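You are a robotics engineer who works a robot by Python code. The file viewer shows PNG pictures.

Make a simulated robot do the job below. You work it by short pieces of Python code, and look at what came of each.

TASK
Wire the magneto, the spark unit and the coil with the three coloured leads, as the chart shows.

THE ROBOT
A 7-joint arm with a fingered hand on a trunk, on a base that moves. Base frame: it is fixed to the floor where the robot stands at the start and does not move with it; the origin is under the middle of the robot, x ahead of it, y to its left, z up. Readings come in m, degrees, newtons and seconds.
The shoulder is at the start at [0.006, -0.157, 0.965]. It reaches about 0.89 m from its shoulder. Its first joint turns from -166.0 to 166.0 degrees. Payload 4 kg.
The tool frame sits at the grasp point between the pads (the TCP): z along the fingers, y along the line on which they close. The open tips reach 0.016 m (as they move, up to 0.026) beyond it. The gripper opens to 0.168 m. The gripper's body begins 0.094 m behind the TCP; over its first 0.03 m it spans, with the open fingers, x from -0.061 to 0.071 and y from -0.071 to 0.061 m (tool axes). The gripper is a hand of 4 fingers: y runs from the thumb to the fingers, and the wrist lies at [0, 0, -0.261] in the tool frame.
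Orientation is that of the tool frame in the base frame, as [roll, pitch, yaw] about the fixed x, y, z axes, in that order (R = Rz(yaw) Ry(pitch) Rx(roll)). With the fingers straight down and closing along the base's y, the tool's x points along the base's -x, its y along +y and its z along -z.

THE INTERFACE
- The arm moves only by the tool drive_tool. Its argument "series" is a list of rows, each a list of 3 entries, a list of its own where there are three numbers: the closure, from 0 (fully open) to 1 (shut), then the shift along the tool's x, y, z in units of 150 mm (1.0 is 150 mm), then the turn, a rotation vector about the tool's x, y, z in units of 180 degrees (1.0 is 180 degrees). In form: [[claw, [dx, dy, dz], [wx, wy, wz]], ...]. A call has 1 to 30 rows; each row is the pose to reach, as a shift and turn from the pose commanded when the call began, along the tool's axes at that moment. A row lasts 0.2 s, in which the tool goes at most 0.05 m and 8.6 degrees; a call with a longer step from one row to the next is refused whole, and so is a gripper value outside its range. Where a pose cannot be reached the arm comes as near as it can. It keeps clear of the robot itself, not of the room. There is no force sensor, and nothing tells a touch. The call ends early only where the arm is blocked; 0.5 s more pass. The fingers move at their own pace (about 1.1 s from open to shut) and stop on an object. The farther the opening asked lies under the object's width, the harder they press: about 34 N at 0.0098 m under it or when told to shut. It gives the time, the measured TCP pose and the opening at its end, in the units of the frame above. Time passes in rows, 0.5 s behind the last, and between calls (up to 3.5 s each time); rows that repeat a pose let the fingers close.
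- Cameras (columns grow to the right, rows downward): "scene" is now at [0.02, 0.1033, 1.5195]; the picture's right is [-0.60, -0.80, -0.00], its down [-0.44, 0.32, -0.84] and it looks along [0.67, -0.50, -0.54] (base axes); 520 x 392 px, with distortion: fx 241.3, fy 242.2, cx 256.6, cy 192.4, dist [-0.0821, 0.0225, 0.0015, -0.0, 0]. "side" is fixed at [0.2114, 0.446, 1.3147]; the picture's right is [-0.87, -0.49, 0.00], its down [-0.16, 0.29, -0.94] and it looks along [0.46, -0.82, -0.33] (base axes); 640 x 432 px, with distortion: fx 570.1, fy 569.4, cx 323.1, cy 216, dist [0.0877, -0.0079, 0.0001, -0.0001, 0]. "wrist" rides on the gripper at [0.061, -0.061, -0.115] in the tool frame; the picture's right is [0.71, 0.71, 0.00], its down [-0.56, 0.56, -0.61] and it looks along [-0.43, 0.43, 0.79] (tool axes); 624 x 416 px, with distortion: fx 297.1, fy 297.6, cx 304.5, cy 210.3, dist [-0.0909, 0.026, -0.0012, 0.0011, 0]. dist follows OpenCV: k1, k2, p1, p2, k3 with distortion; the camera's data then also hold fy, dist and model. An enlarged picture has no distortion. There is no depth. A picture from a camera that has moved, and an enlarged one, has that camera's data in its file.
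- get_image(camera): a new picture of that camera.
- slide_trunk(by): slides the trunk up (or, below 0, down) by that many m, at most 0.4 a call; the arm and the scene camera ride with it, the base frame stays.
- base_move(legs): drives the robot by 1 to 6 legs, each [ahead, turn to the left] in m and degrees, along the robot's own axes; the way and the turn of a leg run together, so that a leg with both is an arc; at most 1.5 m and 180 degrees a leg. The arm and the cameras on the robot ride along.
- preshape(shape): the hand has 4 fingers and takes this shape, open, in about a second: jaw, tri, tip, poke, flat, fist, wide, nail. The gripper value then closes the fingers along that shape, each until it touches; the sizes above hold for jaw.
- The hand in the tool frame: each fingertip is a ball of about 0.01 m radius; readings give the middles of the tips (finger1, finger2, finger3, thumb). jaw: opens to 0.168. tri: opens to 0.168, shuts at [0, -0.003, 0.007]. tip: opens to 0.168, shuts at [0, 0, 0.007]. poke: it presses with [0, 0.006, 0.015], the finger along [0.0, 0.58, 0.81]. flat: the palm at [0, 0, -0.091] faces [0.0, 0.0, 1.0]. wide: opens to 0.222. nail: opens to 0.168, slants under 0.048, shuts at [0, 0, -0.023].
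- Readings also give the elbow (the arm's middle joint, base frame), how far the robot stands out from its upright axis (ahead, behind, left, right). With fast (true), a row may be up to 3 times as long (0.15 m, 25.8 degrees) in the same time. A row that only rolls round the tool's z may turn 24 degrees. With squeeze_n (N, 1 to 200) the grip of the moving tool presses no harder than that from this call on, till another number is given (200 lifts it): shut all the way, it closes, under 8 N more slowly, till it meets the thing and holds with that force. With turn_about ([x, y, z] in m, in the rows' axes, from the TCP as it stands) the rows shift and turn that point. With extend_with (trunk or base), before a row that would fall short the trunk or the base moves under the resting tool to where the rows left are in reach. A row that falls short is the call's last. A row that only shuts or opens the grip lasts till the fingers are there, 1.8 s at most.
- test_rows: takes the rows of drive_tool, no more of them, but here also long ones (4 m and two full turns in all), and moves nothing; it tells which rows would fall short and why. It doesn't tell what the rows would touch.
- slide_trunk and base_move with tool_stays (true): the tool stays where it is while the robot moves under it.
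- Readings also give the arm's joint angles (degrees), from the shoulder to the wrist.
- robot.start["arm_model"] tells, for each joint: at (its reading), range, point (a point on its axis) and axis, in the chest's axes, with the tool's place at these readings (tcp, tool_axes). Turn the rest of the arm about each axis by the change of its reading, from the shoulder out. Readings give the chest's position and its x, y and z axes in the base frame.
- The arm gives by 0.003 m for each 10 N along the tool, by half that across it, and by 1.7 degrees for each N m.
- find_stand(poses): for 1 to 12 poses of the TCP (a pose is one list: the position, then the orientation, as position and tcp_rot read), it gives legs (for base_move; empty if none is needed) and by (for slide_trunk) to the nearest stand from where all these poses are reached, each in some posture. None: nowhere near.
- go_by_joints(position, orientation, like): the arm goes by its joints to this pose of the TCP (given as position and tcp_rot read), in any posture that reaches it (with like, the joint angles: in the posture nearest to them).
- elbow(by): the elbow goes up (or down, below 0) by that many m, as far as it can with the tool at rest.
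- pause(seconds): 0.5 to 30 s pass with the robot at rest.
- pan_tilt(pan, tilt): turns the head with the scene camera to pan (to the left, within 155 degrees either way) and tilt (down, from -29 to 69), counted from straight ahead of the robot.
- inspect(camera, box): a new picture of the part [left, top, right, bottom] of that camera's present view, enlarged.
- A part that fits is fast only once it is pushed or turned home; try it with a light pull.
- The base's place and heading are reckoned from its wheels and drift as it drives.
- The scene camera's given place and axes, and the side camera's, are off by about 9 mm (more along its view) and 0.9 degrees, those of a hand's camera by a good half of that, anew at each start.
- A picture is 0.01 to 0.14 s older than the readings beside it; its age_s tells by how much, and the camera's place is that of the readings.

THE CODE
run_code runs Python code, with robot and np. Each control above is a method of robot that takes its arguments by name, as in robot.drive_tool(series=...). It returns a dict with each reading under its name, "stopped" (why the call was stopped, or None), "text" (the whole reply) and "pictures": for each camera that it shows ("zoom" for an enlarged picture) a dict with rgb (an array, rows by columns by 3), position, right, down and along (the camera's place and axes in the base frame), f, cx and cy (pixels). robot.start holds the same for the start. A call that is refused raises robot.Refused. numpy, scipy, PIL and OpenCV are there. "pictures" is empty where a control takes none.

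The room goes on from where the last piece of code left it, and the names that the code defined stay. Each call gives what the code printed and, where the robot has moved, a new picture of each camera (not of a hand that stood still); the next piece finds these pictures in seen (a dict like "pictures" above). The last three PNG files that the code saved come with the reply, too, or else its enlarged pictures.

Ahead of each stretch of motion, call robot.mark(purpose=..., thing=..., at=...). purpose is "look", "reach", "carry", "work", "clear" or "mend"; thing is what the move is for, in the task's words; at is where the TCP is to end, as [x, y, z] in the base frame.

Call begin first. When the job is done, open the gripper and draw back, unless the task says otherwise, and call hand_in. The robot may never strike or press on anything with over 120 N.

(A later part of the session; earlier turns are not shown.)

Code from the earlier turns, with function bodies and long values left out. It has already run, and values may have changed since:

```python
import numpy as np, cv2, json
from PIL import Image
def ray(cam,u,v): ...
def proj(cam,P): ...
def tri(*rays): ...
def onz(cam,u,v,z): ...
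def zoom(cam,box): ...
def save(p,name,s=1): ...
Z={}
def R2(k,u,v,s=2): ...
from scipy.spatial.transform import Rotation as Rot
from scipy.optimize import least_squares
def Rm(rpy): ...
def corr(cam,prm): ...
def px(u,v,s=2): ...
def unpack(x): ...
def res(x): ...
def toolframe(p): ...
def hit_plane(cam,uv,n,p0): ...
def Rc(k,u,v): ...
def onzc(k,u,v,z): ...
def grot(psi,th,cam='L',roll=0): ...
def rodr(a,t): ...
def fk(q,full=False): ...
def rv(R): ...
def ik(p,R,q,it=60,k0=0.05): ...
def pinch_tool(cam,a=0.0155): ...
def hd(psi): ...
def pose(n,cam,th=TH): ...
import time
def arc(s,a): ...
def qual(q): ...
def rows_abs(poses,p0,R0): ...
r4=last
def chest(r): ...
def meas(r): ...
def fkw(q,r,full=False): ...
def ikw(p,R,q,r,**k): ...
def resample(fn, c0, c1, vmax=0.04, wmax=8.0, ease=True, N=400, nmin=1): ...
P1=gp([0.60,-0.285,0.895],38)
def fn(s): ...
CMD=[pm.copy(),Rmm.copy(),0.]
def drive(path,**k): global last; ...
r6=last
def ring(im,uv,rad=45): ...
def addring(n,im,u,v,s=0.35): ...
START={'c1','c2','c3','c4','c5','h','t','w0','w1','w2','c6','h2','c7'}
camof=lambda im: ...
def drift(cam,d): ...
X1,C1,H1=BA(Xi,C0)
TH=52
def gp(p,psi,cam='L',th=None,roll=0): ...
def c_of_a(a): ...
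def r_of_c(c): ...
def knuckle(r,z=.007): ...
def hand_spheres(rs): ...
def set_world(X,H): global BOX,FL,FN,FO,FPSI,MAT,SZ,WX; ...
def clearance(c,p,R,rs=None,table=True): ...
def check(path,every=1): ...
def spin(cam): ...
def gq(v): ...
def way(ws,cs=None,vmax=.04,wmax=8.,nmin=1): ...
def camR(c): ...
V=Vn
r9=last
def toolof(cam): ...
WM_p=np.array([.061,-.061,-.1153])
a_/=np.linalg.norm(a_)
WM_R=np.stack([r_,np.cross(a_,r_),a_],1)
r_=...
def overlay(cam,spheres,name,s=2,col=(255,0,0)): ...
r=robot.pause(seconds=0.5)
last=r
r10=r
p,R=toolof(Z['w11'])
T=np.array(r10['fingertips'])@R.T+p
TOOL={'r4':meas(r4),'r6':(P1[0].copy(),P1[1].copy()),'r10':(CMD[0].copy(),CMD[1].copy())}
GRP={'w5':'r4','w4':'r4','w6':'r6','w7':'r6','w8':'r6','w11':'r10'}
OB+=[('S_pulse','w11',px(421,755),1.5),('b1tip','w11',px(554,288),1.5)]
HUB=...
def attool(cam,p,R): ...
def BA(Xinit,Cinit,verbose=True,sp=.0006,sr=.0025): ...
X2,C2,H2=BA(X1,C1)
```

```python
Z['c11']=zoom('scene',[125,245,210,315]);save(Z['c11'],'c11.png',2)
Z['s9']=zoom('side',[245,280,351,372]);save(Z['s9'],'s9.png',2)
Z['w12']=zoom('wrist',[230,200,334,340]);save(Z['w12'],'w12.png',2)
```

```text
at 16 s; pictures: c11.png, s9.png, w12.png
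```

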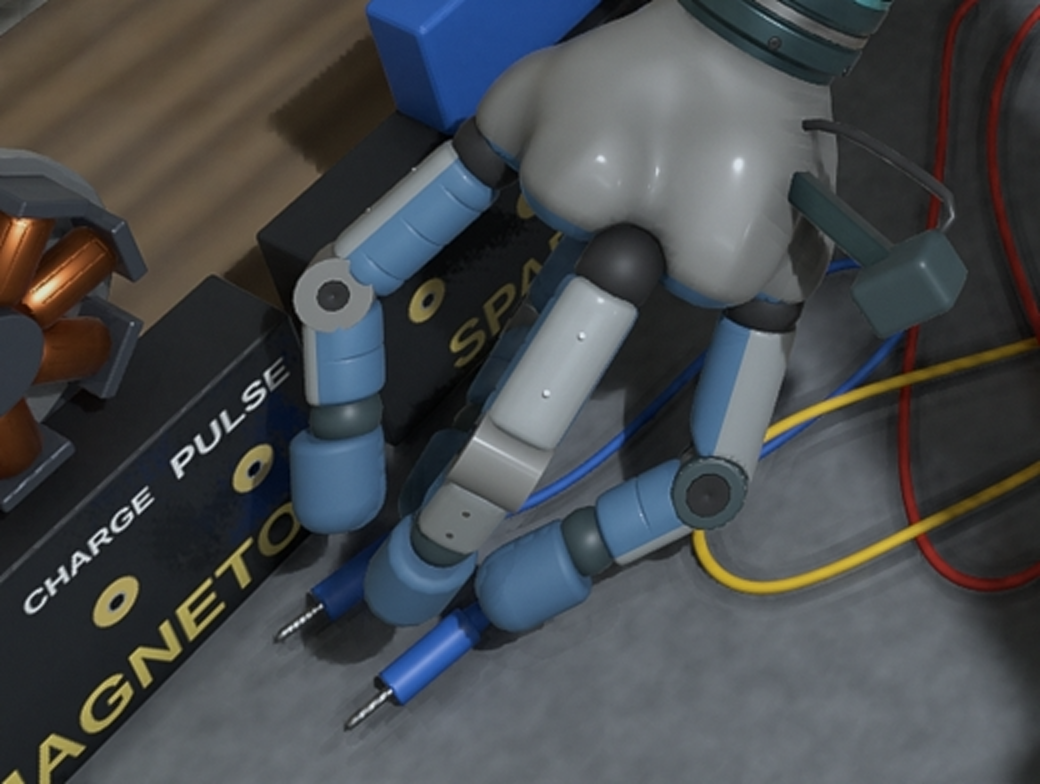

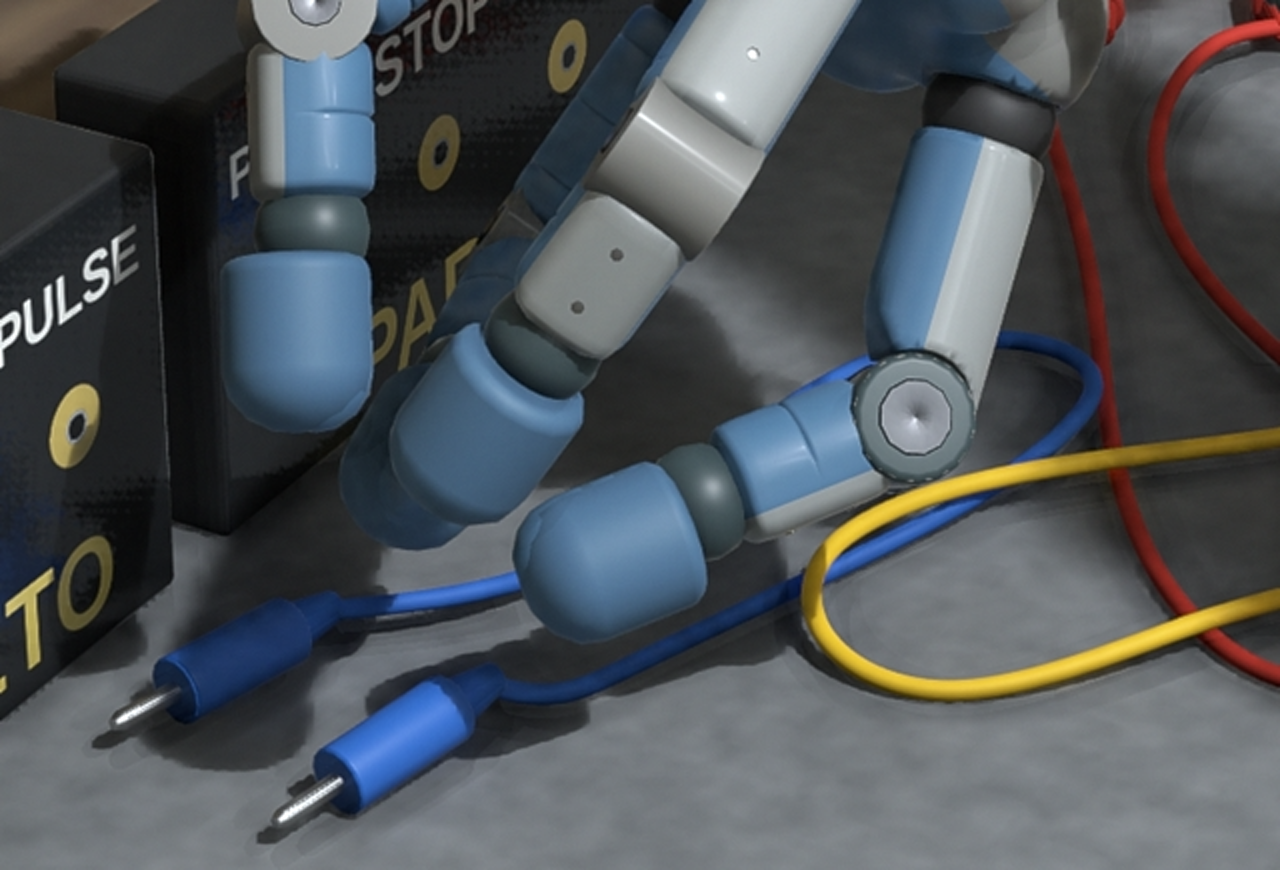

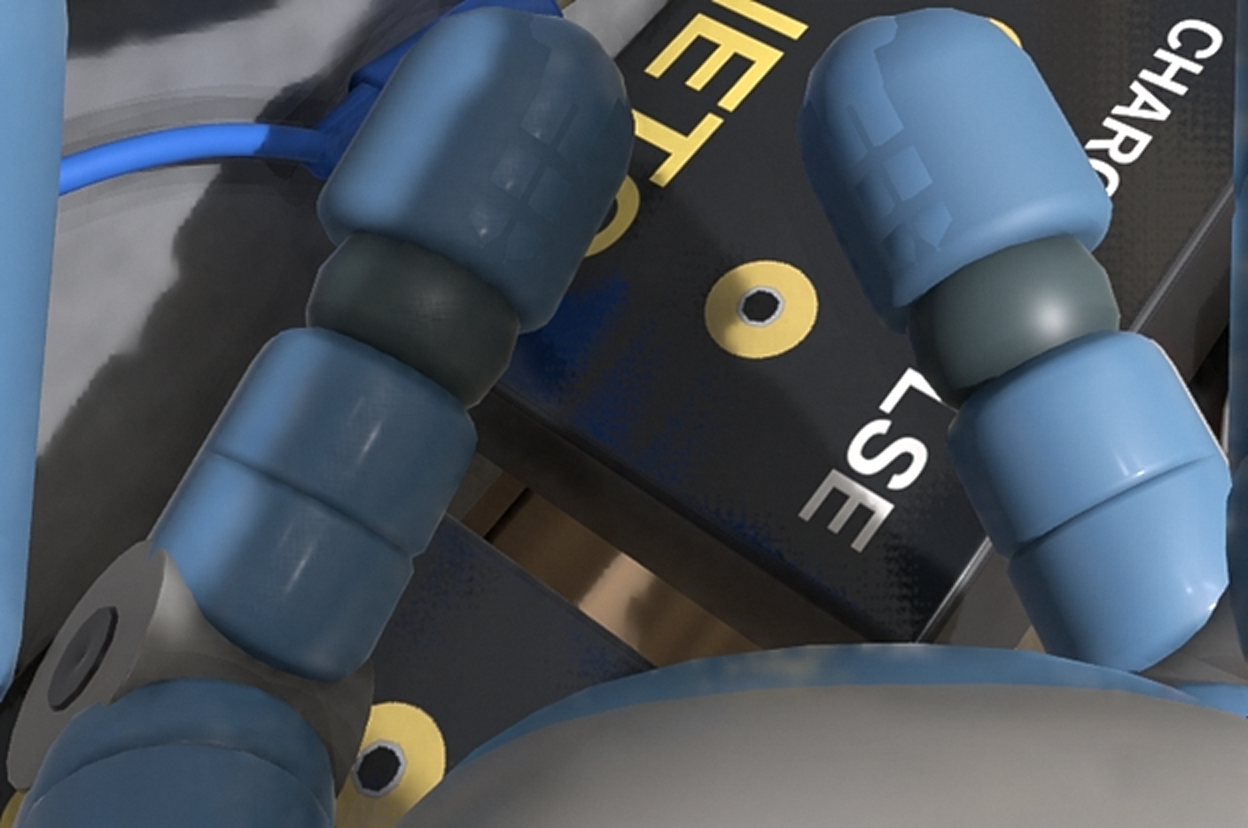

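```python
GRP['w12']='r10'
OB=[o for o in OB if not(o[0]=='S_pulse' and o[1]=='w11')]
OB+=[('M_pulse','w12',px(761.5,309.5),.7),('S_pulse','w12',px(381,767),2.)]
# hand points: (group, name, finger dir, side dir, image, u, v)
HP=[('r10','kT',(0,-1),(1,0),'w11',172,115),('r10','kT',(0,-1),(1,0),'s8',855,465),('r10','kT',(0,-1),(1,0),'c11',707,494),
    ('r10','k2',(0,1),(1,0),'s8',430,168),('r10','k2',(0,1),(1,0),'c11',332,297),('r10','k1',(1,0),(0,-1),'w11',988,121),('r10','k3',(-1,0),(0,-1),'w12',82,659),
    ('r10','sa',(1,0),(0,0),'s8',773,152),('r10','sa',(1,0),(0,0),'c11',581,336),('r10','sb',(1,0),(0,0),'s8',739,207),('r10','sb',(1,0),(0,0),'c11',546,394),('r10','sb',(1,0),(0,0),'w11',1217,297),
    ('r10','sc',(1,0),(0,0),'s8',643,349),('r10','sc',(1,0),(0,0),'c11',466,514),('r10','sd',(1,0),(0,0),'s8',616,386),('r10','sd',(1,0),(0,0),'c11',449,535),
    ('r6','kT',(0,-1),(1,0),'w6',240,246),('r6','kT',(0,-1),(1,0),'s6',670,717),('r6','k1',(1,0),(0,-1),'w6',901,247),('r6','k1',(1,0),(0,-1),'s6',456,443),
    ('r6','sa',(1,0),(0,0),'w6',1019,517),('r6','sa',(1,0),(0,0),'s6',571,320),('r6','sb',(1,0),(0,0),'w6',1021,386),('r6','sb',(1,0),(0,0),'s6',511,348),
    ('r4','kT',(0,-1),(1,0),'w4',108*2,118*2),('r4','k1',(1,0),(0,-1),'w4',935,234)]
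TIPR={'r10':(.0264,.0062),'r6':(.0505,.0065),'r4':(.0935,.0068)}
def BA(Xinit,Cinit,verbose=True,sp=.0006,sr=.0025):
    names=sorted({o[0] for o in OB});groups=sorted(TOOL);hg=sorted({(h[0],h[1]) for h in HP})
    ims=sorted({o[1] for o in OB}|{h[4] for h in HP});byim={im:[o for o in OB if o[1]==im] for im in ims}
    ni={n:i for i,n in enumerate(names)};n1=18+3+10;n2=n1+6*len(groups);n3=n2+2*len(hg)
    idx={im:[ni[o[0]] for o in byim[im]] for im in ims};UV={im:np.array([o[2] for o in byim[im]]) for im in ims};SG={im:np.array([o[3] for o in byim[im]])[:,None] for im in ims}
    def tl(x,g):
        j=n1+6*groups.index(g);p,R=TOOL[g];return p+x[j:j+3],Rot.from_rotvec(x[j+3:j+6]).as_matrix()@R
    def camv(x,im):
        C=x[:18].reshape(3,6);c=Z[im]
        if im in GRP: c=attool(c,*tl(x,GRP[im]))
        c=corr(c,C[camof(im)])
        if im in START: c=drift(c,x[18:21])
        return c
    def res(x):
        C=x[:18].reshape(3,6);h=x[21:31];X=x[n3:].reshape(-1,3);r=[];cams={im:camv(x,im) for im in ims};T={g:tl(x,g) for g in groups}
        for im in ims:
            if byim[im]: r+=list(((proj(cams[im],X[idx[im]])-UV[im])/SG[im]).ravel())
        for g,nm,fd,sd,im,u,v in HP:
            j=n2+2*hg.index((g,nm));p,R=T[g];P=np.r_[np.array(fd)*x[j]+np.array(sd)*(h[4] if nm=='kT' else h[3]),x[j+1]]
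            r+=list((proj(cams[im],R@P+p)[0]-px(u,v))/(Z[im]['f']/(250 if im[0]=='w' else 2000)))
        for i,(g,nm) in enumerate(hg):
            if nm[0]=='k':
                k=x[n2+2*i:n2+2*i+2];r.append((np.linalg.norm(k-h[5:7])-(h[9] if nm=='kT' else h[7]))/.0004);r.append((np.linalg.norm(k-TIPR[g])-h[8])/.001)
        for i,sc in enumerate((1.5,1.3,1.)):
            r+=list(C[i,:3]/(np.array([.005,.005,.008])*sc))+list(C[i,3:]/(np.radians(.55)*sc))
        r+=list(x[18:21]/[.005,.005,.01])
        r+=list(x[n1:n2]/np.tile([sp]*3+[sr]*3,len(groups)))
        for n in names:
            if n[1]=='_': r.append((X[ni[n]][2]-h[0])/.0002)
            if n in ('matFR','matFL','Mbotl','Mbotr','Sbotl','Sbotr','Cbotl','Cbotr'): r.append((X[ni[n]][2]-h[1])/.001)
            if n[2:] in('tip','back'): r.append((X[ni[n]][2]-h[2])/.0007)
        r.append(X[ni['room']][2]/.005);r+=list((h[3:]-[.011,.012,.044,-.0995,.057,.061,.057])/.004)
        return np.array(r)
    x0=np.r_[Cinit.ravel(),0,0,0,.8467,.802,.808,.011,.012,.044,-.0995,.057,.061,.057,np.zeros(n2-n1),[.065,-.05]*len(hg),np.concatenate([Xinit[n] for n in names])]
    s=least_squares(res,x0,x_scale=0.01,loss='soft_l1',max_nfev=30);x=s.x
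    cov=np.linalg.inv(s.jac.T@s.jac);sd=np.sqrt(np.diag(cov))
    X=dict(zip(names,x[n3:].reshape(-1,3)));C=x[:18].reshape(3,6)
    if verbose:
        print('cost',s.cost,'n',len(s.fun),'h',x[21:31],'sd',sd[21:24],'drift',x[18:21]);print(np.c_[C[:,:3]*1e3,np.degrees(C[:,3:])]);print(groups,'\n',np.round(x[n1:n2].reshape(-1,6)*1e3,2))
        print({k:np.round(v,4).tolist() for k,v in zip(hg,x[n2:n3].reshape(-1,2)) if k[1][0]=='k'})
        for n in names:
            if n[1]=='_' or n[2:] in('tip','back'): print(n,X[n],np.round(sd[n3+3*ni[n]:n3+3*ni[n]+3]*1e3,1))
        bad=[(o[0],o[1],np.round(proj(camv(x,o[1]),X[o[0]])[0]-o[2],1).tolist()) for o in OB if np.abs(proj(camv(x,o[1]),X[o[0]])[0]-o[2]).max()>2*o[3]];print(bad,'hub',np.round(s.fun[2*len(OB):2*len(OB)+2*len(HP)],1))
    return X,C,x[21:31]
X2,C2,H2=BA(X2,C2)
```

```text
cost 335.35442479762827 n 376 h [ 0.8441  0.7995  0.8053  0.0111  0.0096  0.044  -0.0979  0.0575  0.058   0.058 ] sd [0.0023 0.0024 0.0023] drift [-0.     -0.0008 -0.0063]
[[-12.1697   3.7686   2.6056   0.083   -0.0496   0.1217]
 [ -7.7921   4.2219 -12.9101  -0.5337   0.0578  -0.2983]
 [  4.4923   3.5111  -2.0969   0.1144  -0.5486  -0.1023]]
['r10', 'r4', 'r6'] 
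 [[ 0.58  2.13 -1.81 -0.39 -1.75 -1.47]
 [-0.06  0.14 -0.07  0.37  0.2   0.49]
 [ 0.62  1.21  0.71  0.31 -0.14  1.34]]
{('r10', 'k1'): [0.0573, -0.0416], ('r10', 'k2'): [0.0588, -0.0414], ('r10', 'k3'): [0.0584, -0.042], ('r10', 'kT'): [0.0603, -0.042], ('r4', 'k1'): [0.0731, -0.0486], ('r4', 'kT'): [0.0775, -0.0504], ('r6', 'k1'): [0.0693, -0.0465], ('r6', 'kT'): [0.0721, -0.0471]}
C_earth [ 0.7486 -0.5202  0.8441] [2.1 1.6 2.3]
C_feed [ 0.7475 -0.4701  0.8441] [2.  1.5 2.3]
M_charge [ 0.7402 -0.14    0.8441] [1.7 2.1 2.3]
M_light [ 0.7391 -0.0918  0.8442] [1.7 2.2 2.3]
M_pulse [ 0.7413 -0.1881  0.8441] [1.7 2.  2.3]
S_charge [ 0.7448 -0.3483  0.8441] [1.8 1.6 2.3]
S_out [ 0.7459 -0.3943  0.8441] [1.9 1.6 2.3]
S_pulse [ 0.7427 -0.256   0.8442] [1.7 1.8 2.3]
S_stop [ 0.7438 -0.3023  0.8441] [1.8 1.7 2.3]
b1back [ 0.7075 -0.2141  0.8057] [1.9 1.9 2.4]
b1tip [ 0.7188 -0.1659  0.8052] [1.7 2.  2.4]
b2back [ 0.6699 -0.205   0.8063] [2.1 1.9 2.6]
b2tip [ 0.6796 -0.1568  0.8043] [1.6 2.  2.4]
r1back [ 0.6954 -0.48    0.8049] [2.  1.8 2.4]
r1tip [ 0.7213 -0.5204  0.8057] [2.2 1.9 2.4]
r2back [ 0.6619 -0.5006  0.8052] [2.2 1.9 2.4]
r2tip [ 0.6881 -0.5411  0.8053] [2.3 1.8 2.4]
y1back [ 0.5455 -0.393   0.8054] [1.6 1.7 2.4]
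y1tip [ 0.5206 -0.4362  0.8051] [1.6 1.6 2.4]
y2back [ 0.5113 -0.3738  0.8054] [1.5 1.6 2.4]
y2tip [ 0.4865 -0.4172  0.8051] [1.6 1.5 2.3]
[('Stopl', 'c2', [2.2, -1.3]), ('M_pulse', 'w12', [1.1, 6.0]), ('S_pulse', 'w12', [-1.9, 11.9])] hub [ -1.4  -0.6  -0.4   2.2  -2.4   5.    2.1   4.6   0.    8.4   0.    0.3   0.4  -0.5  -6.1  13.7 -15.4  26.2   0.3   1.3  -1.2   0.2   0.8   8.8   5.2  -2.5
  -4.    9.6  19.2 -21.7   9.3  -6.8   0.3  -0.4   3.5  -2.1   0.2   0.1   6.5   0.2   2.  -45.4 -22.6  12.7   1.3   8.9   8.3  -1.8 -12.3  -4.2   0.1  -0.3]
at 16 s; pictures: none, as the robot has not moved
```

```python
_ls=least_squares
def least_squares(f,x0,**k):
    from scipy.optimize import least_squares as L
    s=L(f,x0,x_scale=0.01,method='lm',max_nfev=3000)
    return L(f,s.x,x_scale='jac',loss='soft_l1',f_scale=1.5,max_nfev=25)
t0=time.time();X2,C2,H2=BA(X2,C2);print(time.time()-t0)
```

```text
cost 33.305066488122975 n 376 h [ 0.8455  0.8005  0.8064  0.0104  0.0109  0.0437 -0.0968  0.0581  0.0579  0.0581] sd [0.0012 0.0014 0.0013] drift [-0.      0.0007 -0.0064]
[[ -8.9779   3.0072  -2.1501   0.1102  -0.1318   0.2426]
 [ -6.0686   5.153  -16.4881  -0.4324   0.0779  -0.2231]
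 [  6.1883   2.7496  -4.6281   0.1636  -0.5819  -0.013 ]]
['r10', 'r4', 'r6'] 
 [[-0.4  -0.01 -0.18  0.05 -1.19  0.97]
 [-0.01  0.15  0.    0.83 -0.06  0.94]
 [ 0.3  -0.01  0.24 -1.45 -0.2   1.44]]
{('r10', 'k1'): [0.0599, -0.041], ('r10', 'k2'): [0.0604, -0.041], ('r10', 'k3'): [0.0599, -0.041], ('r10', 'kT'): [0.0604, -0.0411], ('r4', 'k1'): [0.076, -0.0485], ('r4', 'kT'): [0.0756, -0.0482], ('r6', 'k1'): [0.0722, -0.0462], ('r6', 'kT'): [0.0729, -0.0467]}
C_earth [ 0.7472 -0.5205  0.8454] [1.5 1.  1.2]
C_feed [ 0.746  -0.4702  0.8455] [1.4 0.9 1.2]
M_charge [ 0.7387 -0.1393  0.8455] [1.1 1.2 1.2]
M_light [ 0.7376 -0.0911  0.8455] [1.1 1.3 1.2]
M_pulse [ 0.7398 -0.1876  0.8455] [1.1 1.1 1.2]
S_charge [ 0.7433 -0.348   0.8455] [1.3 0.8 1.2]
S_out [ 0.7443 -0.3942  0.8455] [1.3 0.8 1.2]
S_pulse [ 0.7412 -0.2556  0.8455] [1.2 0.9 1.2]
S_stop [ 0.7423 -0.3019  0.8455] [1.2 0.9 1.2]
b1back [ 0.706  -0.2136  0.8069] [1.4 1.1 1.5]
b1tip [ 0.7175 -0.1653  0.8063] [1.1 1.1 1.3]
b2back [ 0.6684 -0.2045  0.8075] [1.4 1.1 1.6]
b2tip [ 0.678  -0.1562  0.8054] [1.  1.1 1.3]
r1back [ 0.6939 -0.4802  0.8059] [1.5 1.3 1.4]
r1tip [ 0.7199 -0.5206  0.8068] [1.6 1.4 1.4]
r2back [ 0.6603 -0.5008  0.8063] [1.8 1.5 1.5]
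r2tip [ 0.6865 -0.5414  0.8064] [1.7 1.4 1.5]
y1back [ 0.5432 -0.3925  0.8064] [1.1 1.1 1.4]
y1tip [ 0.5183 -0.4357  0.8062] [1.1 1.1 1.4]
y2back [ 0.5089 -0.3732  0.8064] [1.  1.  1.4]
y2tip [ 0.4841 -0.4167  0.8061] [1.1 1.  1.3]
[('Stopl', 'c2', [2.0, -1.2])] hub [-0.1 -0.   0.1 -0.6 -0.2  0.5 -0.1  0.7  0.2 -0.6 -0.1 -0.1 -0.2 -0.2  0.3  0.2 -0.4 -0.2  0.6 -0.2 -1.  -0.1 -0.1  0.2  0.4  0.2 -0.4 -0.2  0.2  0.2  0.2
  0.   0.1 -0.1  0.1  0.2  0.1 -0.1  0.1 -0.3  0.   0.  -0.   0.1  0.1  0.2 -0.1  0.3 -0.1  0.2 -0.1 -0.1]
4.90458869934082
at 16 s; pictures: none, as the robot has not moved
```

```python
set_world(X2,H2)
def knuckle(r,z=.0065):
    b=np.array([.0437,-.0968]);t=np.array([r,z]);d=np.linalg.norm(t-b);h=np.sqrt(max(.058**2-d*d/4,0));e=(t-b)/d
    return (b+t)/2+h*np.array([e[1],-e[0]])
psi=78.8;g=X2['b2tip']-.034*hd(psi);g[2]=MAT+.0100
Vn=np.r_[g,psi,TH,0,0];print(Vn)
path=way([V,np.r_[g+[0,0,.014]-.001*hd(psi),psi,TH,0,0],Vn],vmax=.011)
for c,p,R in path: print(np.round(p,4),clearance(c,p,R))
robot.mark(purpose='reach',thing='blue lead, first plug',at=list(map(float,path[-1][1])))
r=drive(path);V=Vn
def look(tag,sbox=None,wbox=(200,110,400,300),cbox=None):
    if wbox is not None: Z['w'+tag]=zoom('wrist',wbox);save(Z['w'+tag],'w'+tag+'.png',2);GRP['w'+tag]='g'+tag;POSE['g'+tag]=(CMD[0].copy(),CMD[1].copy(),last)
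    if sbox is not None: Z['s'+tag]=zoom('side',sbox);save(Z['s'+tag],'s'+tag+'.png',2)
    if cbox is not None: Z['c'+tag]=zoom('scene',cbox);save(Z['c'+tag],'c'+tag+'.png',2)
POSE={}
def boxat(cam,P,w):
    c=corr(robot.get_image(camera=cam)['pictures'][cam],C2[camof(cam[0] if cam!='scene' else 'c')]);u,v=proj(c,P)[0];H_,W_=c['rgb'].shape[:2];h=w*H_/W_
    u=np.clip(u,w/2,W_-w/2);v=np.clip(v,h/2,H_-h/2);return [u-w/2,v-h/2,u+w/2,v+h/2]
look('A',boxat('side',g+[0,0,.01],106),cbox=boxat('scene',g,86))
```

```text
[ 0.6714 -0.1895  0.8105 78.8    52.      0.      0.    ]
[ 0.6683 -0.1952  0.8577] ((np.float64(24.3), 'stator', 'kn1'), (np.float64(28.4), 'tip2'))
[ 0.6707 -0.1898  0.8503] ((np.float64(19.5), 'stator', 'kn1'), (np.float64(21.0), 'tip2'))
[ 0.672  -0.1866  0.8414] ((np.float64(16.9), 'mag', 'kn1'), (np.float64(12.1), 'tip2'))
[ 0.6722 -0.1857  0.8318] ((np.float64(13.8), 'mag', 'kn1'), (np.float64(2.5), 'tip2'))
[ 0.6722 -0.1856  0.8271] ((np.float64(13.5), 'mag', 'kn1'), (np.float64(-2.3), 'tip2'))
t 17.3 pos [ 0.6705 -0.1829  0.8299] err mm [-1.7  2.7  2.8] deg [ 0.3  -0.23 -0.23] w 0.0352 q [39.6, -32.0, 53.6, 92.6, -64.8, 35.4, -27.0] chest z 1.0448
tips [[0.027, 0.0004, 0.0059], [0.0001, 0.0278, 0.0065], [-0.026, 0.0006, 0.0057], [-0.0005, -0.026, 0.0059]]
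at 17 s; pictures: scene, wrist, side, wA.png, sA.png, cA.png
```

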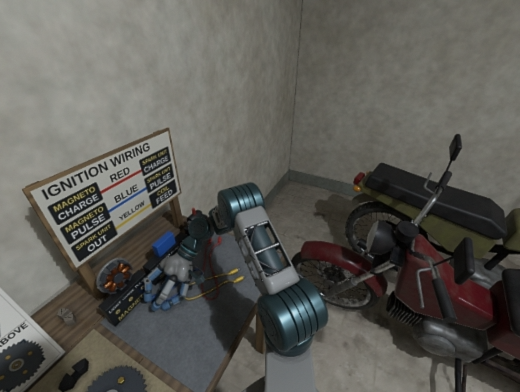

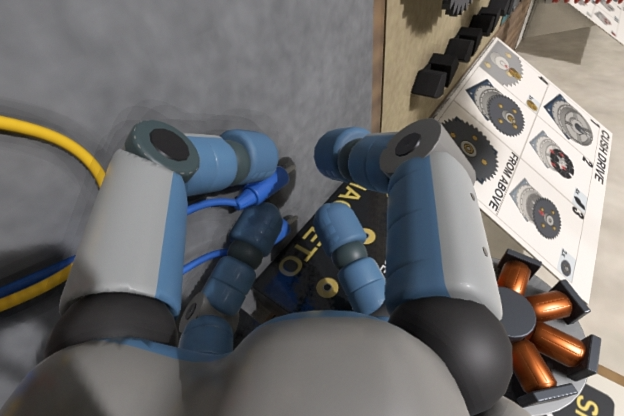

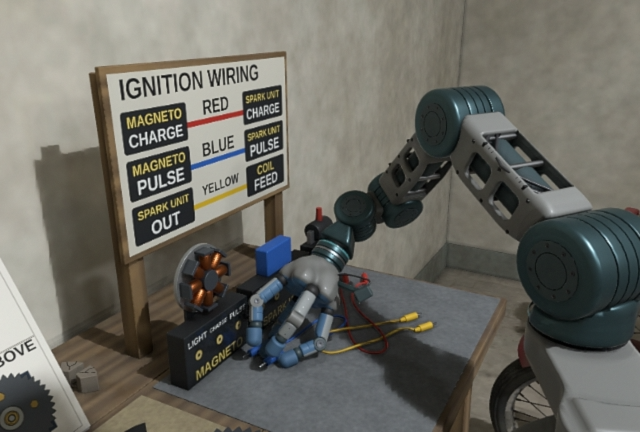

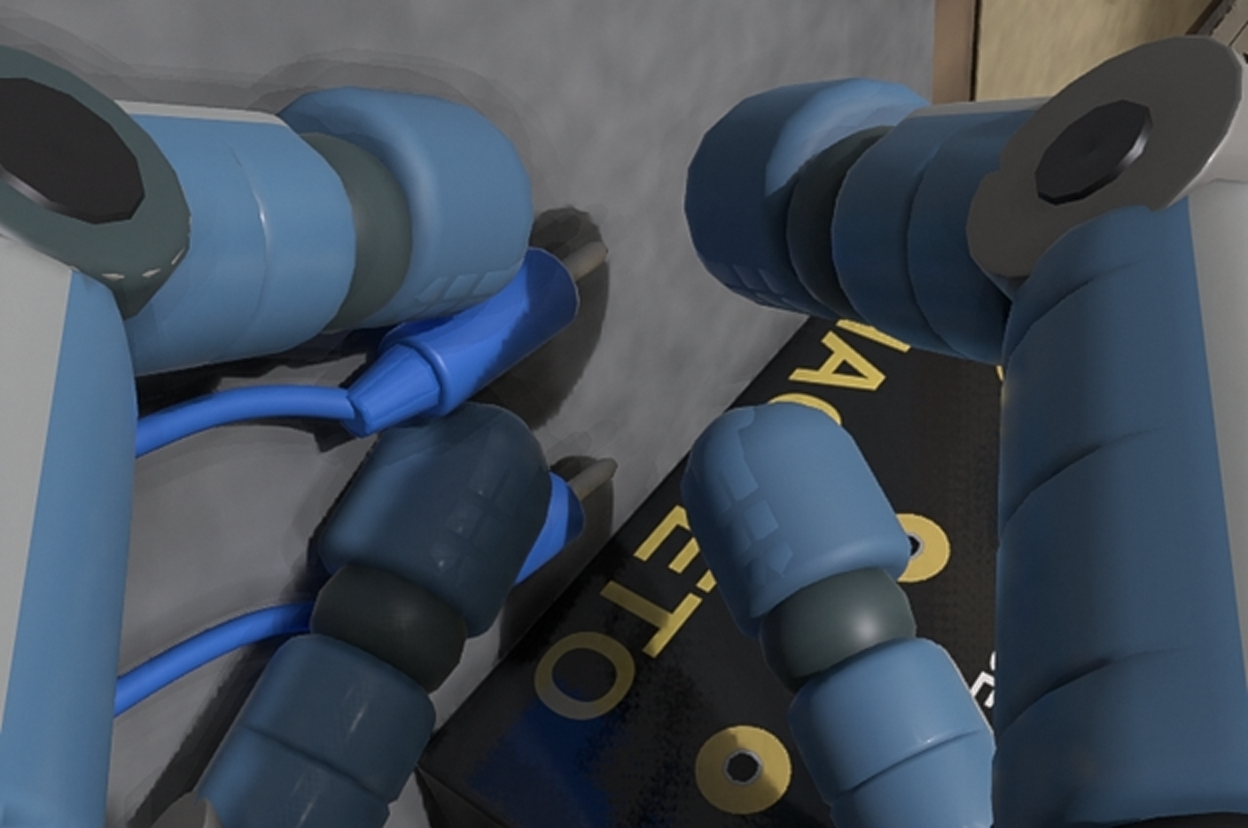

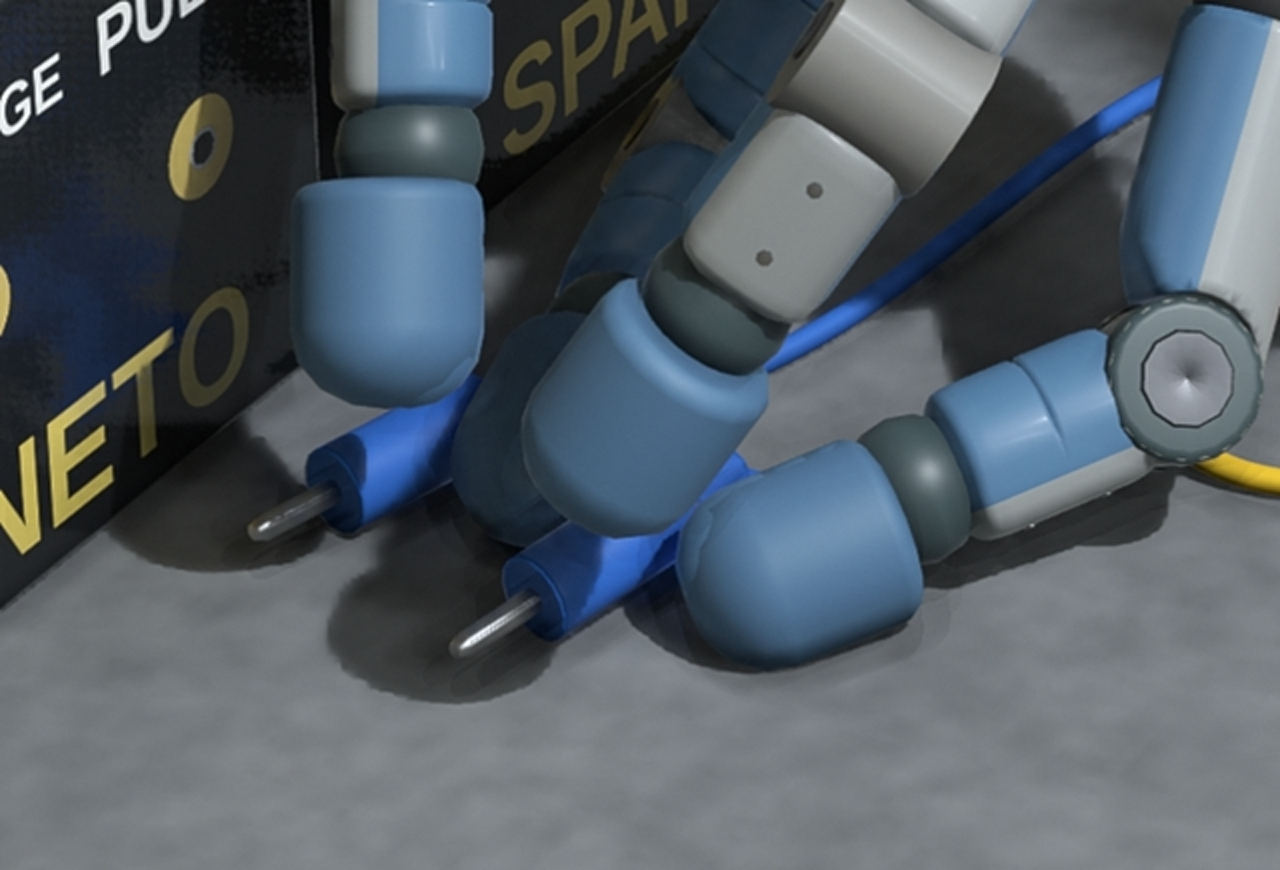

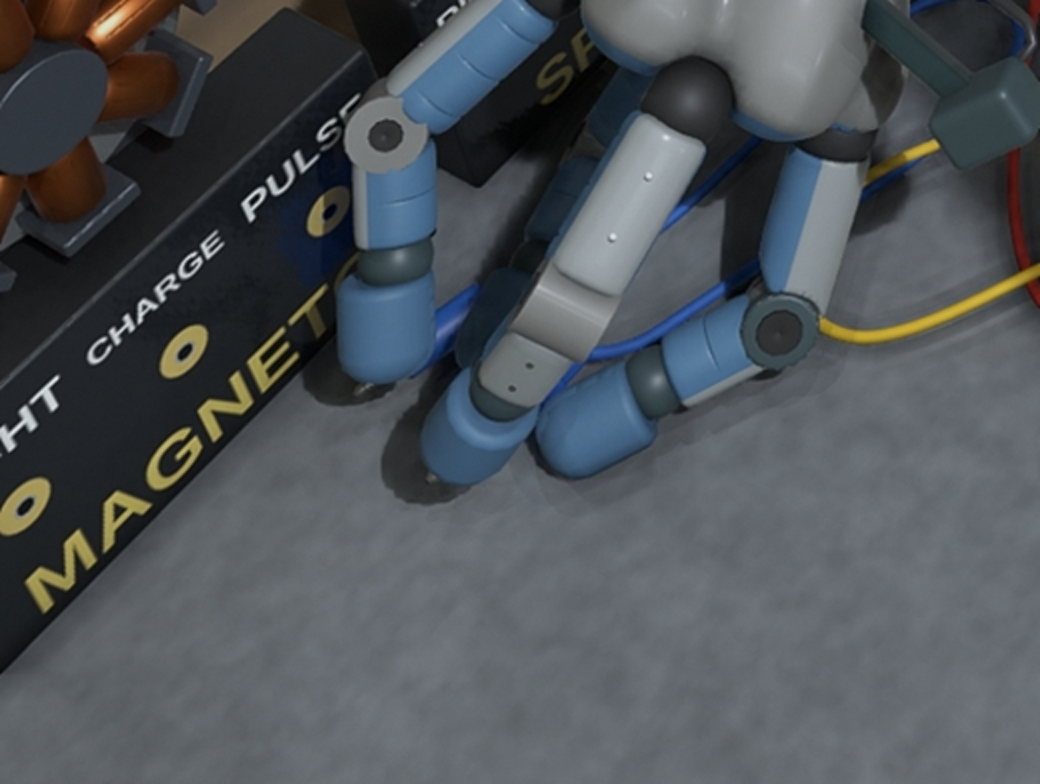

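```python
CC=C2
def cam_of(im,pose=None):
    c=Z[im]
    if im[0]=='w': c=attool(c,*(pose if pose is not None else POSE[GRP[im]][:2]))
    return corr(c,CC[camof(im)])
def RY(im,u,v,pose=None): return ray(cam_of(im,pose),*px(u,v))
def locate(tag,marks,hubs=(),sp=.001,sr=.004,p0=None):
    p,R=POSE['g'+tag][:2] if p0 is None else p0
    def f(x):
        pp=p+x[:3];RR=Rot.from_rotvec(x[3:]).as_matrix()@R;r=list(x/np.array([sp]*3+[sr]*3))
        for im,P,u,v,s in marks: r+=list((proj(cam_of(im,(pp,RR)),P)[0]-px(u,v))/s)
        for im,P,u,v,s in hubs: r+=list((proj(cam_of(im,(pp,RR)),RR@P+pp)[0]-px(u,v))/s)
        return np.array(r)
    s=_ls(f,np.zeros(6),x_scale=.01,method='lm');x=s.x;print('dev mm',np.round(x[:3]*1e3,2),'deg',np.round(np.degrees(x[3:]),2),'res',np.round(s.fun[6:],1))
    return p+x[:3],Rot.from_rotvec(x[3:]).as_matrix()@R
hT=np.array([.0109,-.0604,-.0411]);h2=np.array([.0104,.0604,-.041])
pA,RA=locate('A',[('wA',X2['M_pulse'],743,770,1.),('wA',X2['b1tip'],615,463,1.5),('wA',X2['b2tip'],605,246,1.5)],[('sA',hT,1186,378,1.5),('cA',hT,779,332,1),('cA',h2,385,135,1)],sp=.003,sr=.008)
T=np.array(last['fingertips'])@RA.T+pA;print(T,'height',T[:,2]-MAT)
mid=(T[2]+T[3])/2;d=X2['b2tip']-mid;print('tip from pinch: along',d@hd(78.8),'left',d@hd(168.8),'up',d[2])
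overlay(cam_of('sA'),[(t,.0095) for t in T]+[(X2['b2tip'],.002)],'o2.png')
```

```text
dev mm [-0.81  0.69  2.54] deg [ 0.07 -0.29 -0.28] res [ 0.4 -0.7 -1.   2.4  0.6 -1.3  0.3 -0.1 -0.2 -0.2 -0.3  0.5]
[[ 0.6562 -0.1649  0.8412]
 [ 0.694  -0.1719  0.8413]
 [ 0.6886 -0.1951  0.812 ]
 [ 0.6525 -0.188   0.8111]] height [0.0406 0.0407 0.0115 0.0106]
tip from pinch: along 0.03613899568341667 left -0.00048642850707417606 up -0.006141667245735394
at 17 s; pictures: o2.png
```

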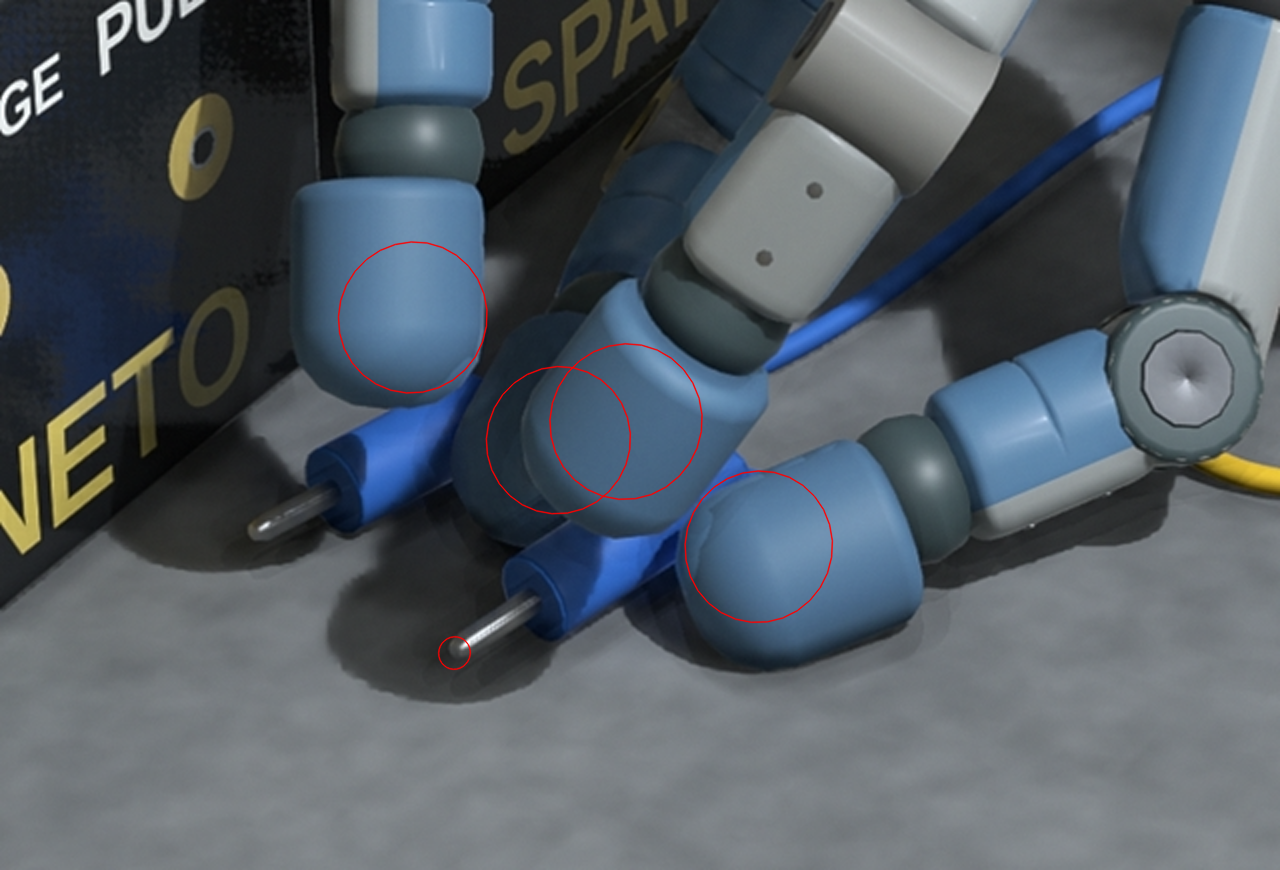

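```python
r=drive([(1.0,CMD[0].copy(),CMD[1].copy())],squeeze_n=20)
look('B',boxat('side',g+[0,0,.01],106))
```

```text
t 18.1 pos [ 0.6714 -0.1835  0.8276] err mm [-0.8  2.1  0.5] deg [ 0.12 -0.06  0.23] w 0.0184 q [39.3, -31.8, 54.1, 92.0, -64.7, 35.8, -27.0] chest z 1.0445
tips [[0.0192, 0.0002, 0.007], [0.0006, 0.019, 0.0066], [-0.0201, 0.0007, 0.0073], [0.0007, -0.0188, 0.0065]]
at 18 s; pictures: scene, wrist, side, wB.png, sB.png
```

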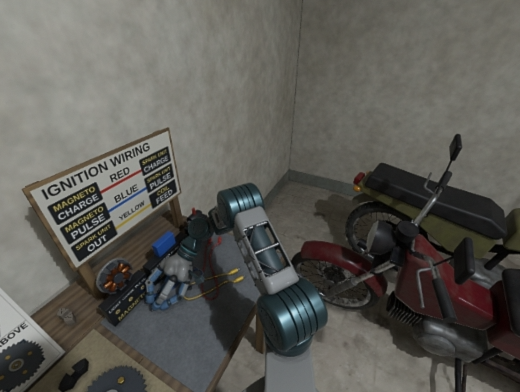

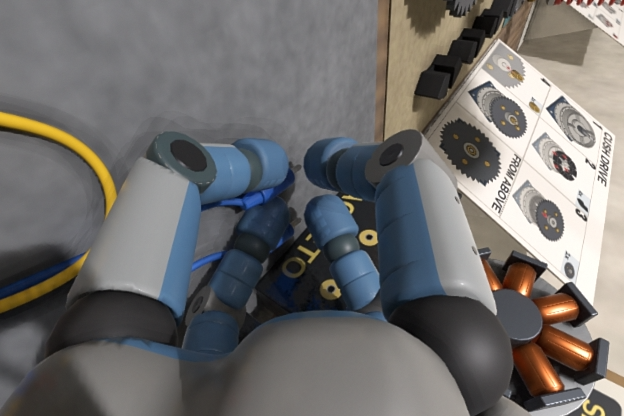

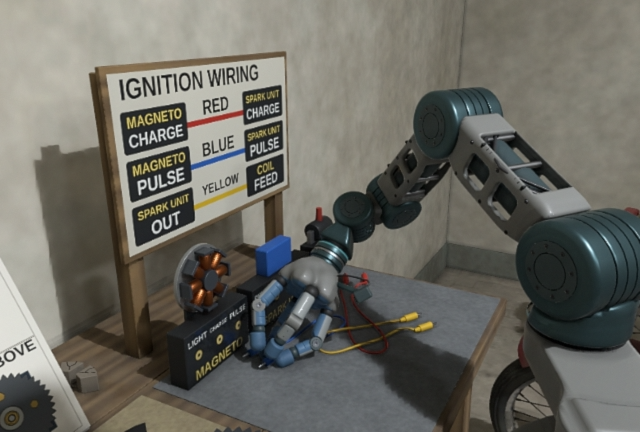

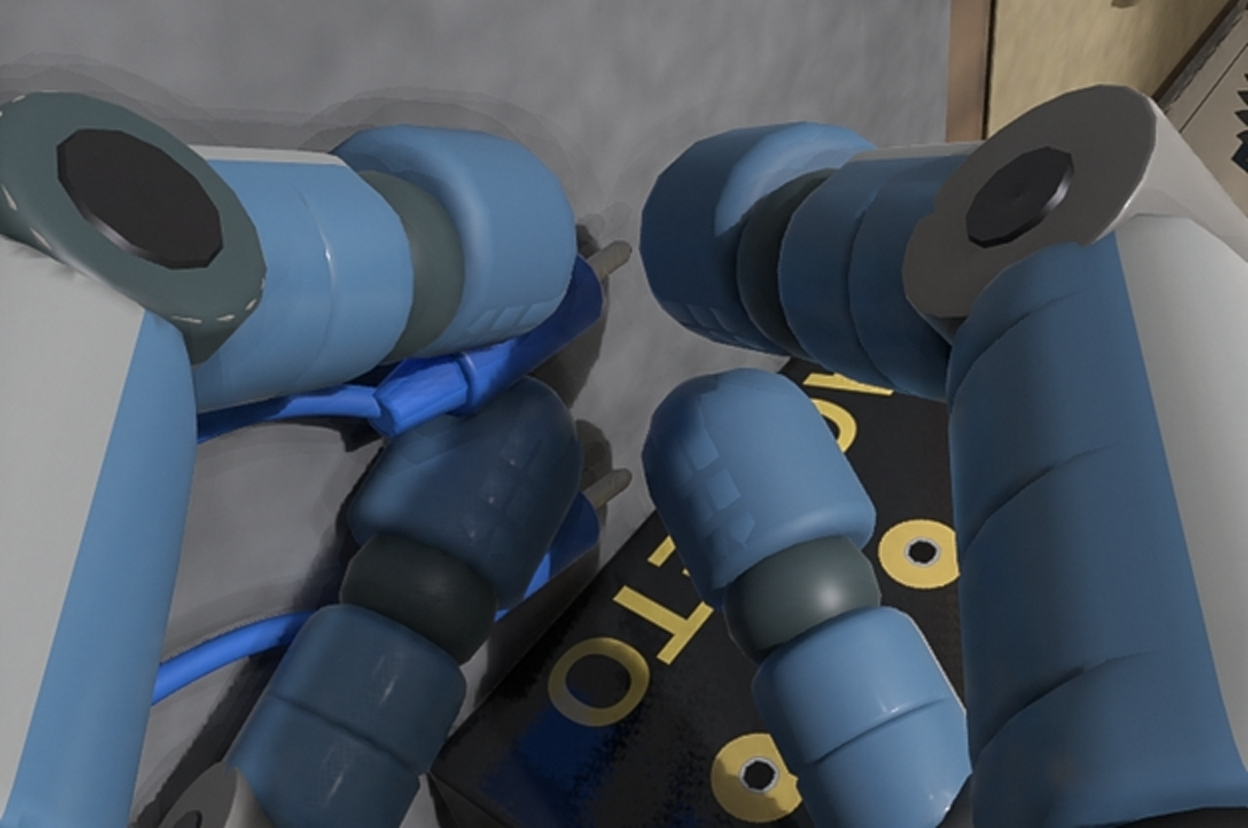

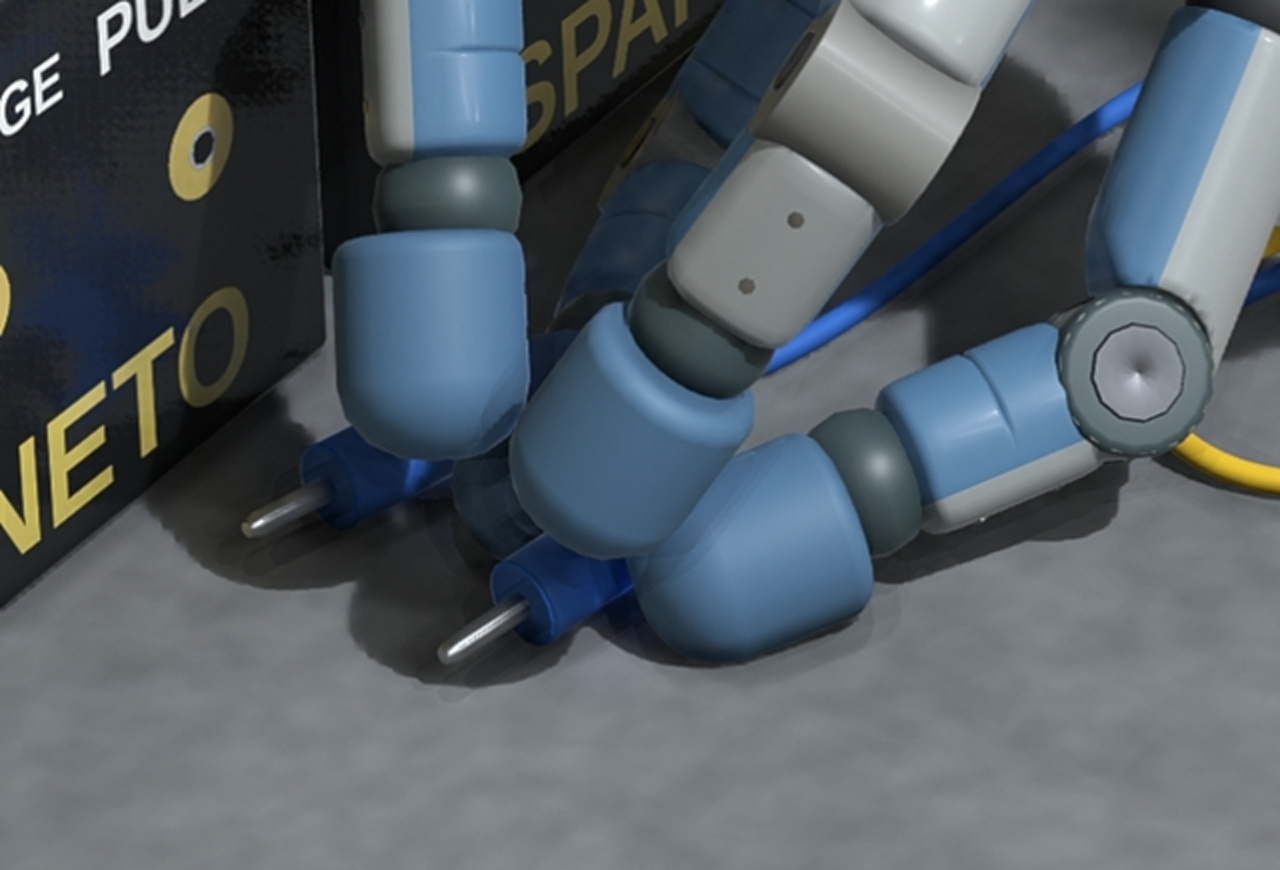

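```python
robot.mark(purpose='carry',thing='blue lead, first plug',at=[0.715,-0.256,0.867])
Vn=V+np.r_[-.004,-.002,.032,-3,0,0,0]
r=drive(way([V,Vn],vmax=.011));V=Vn
look('C',boxat('side',V[:3],106),cbox=boxat('scene',V[:3],86))
```

```text
t 19.6 pos [ 0.6672 -0.1872  0.86  ] err mm [-1.2  0.4  0.9] deg [-0.01 -0.08  0.19] w 0.0037 q [40.7, -32.5, 47.8, 96.2, -65.3, 35.1, -23.7] chest z 1.0446
tips [[0.009, 0.0003, 0.0088], [-0.0003, 0.0112, 0.0089], [-0.0154, 0.0002, 0.0075], [0.0002, -0.0151, 0.0061]]
at 20 s; pictures: scene, wrist, side, wC.png, sC.png, cC.png
```

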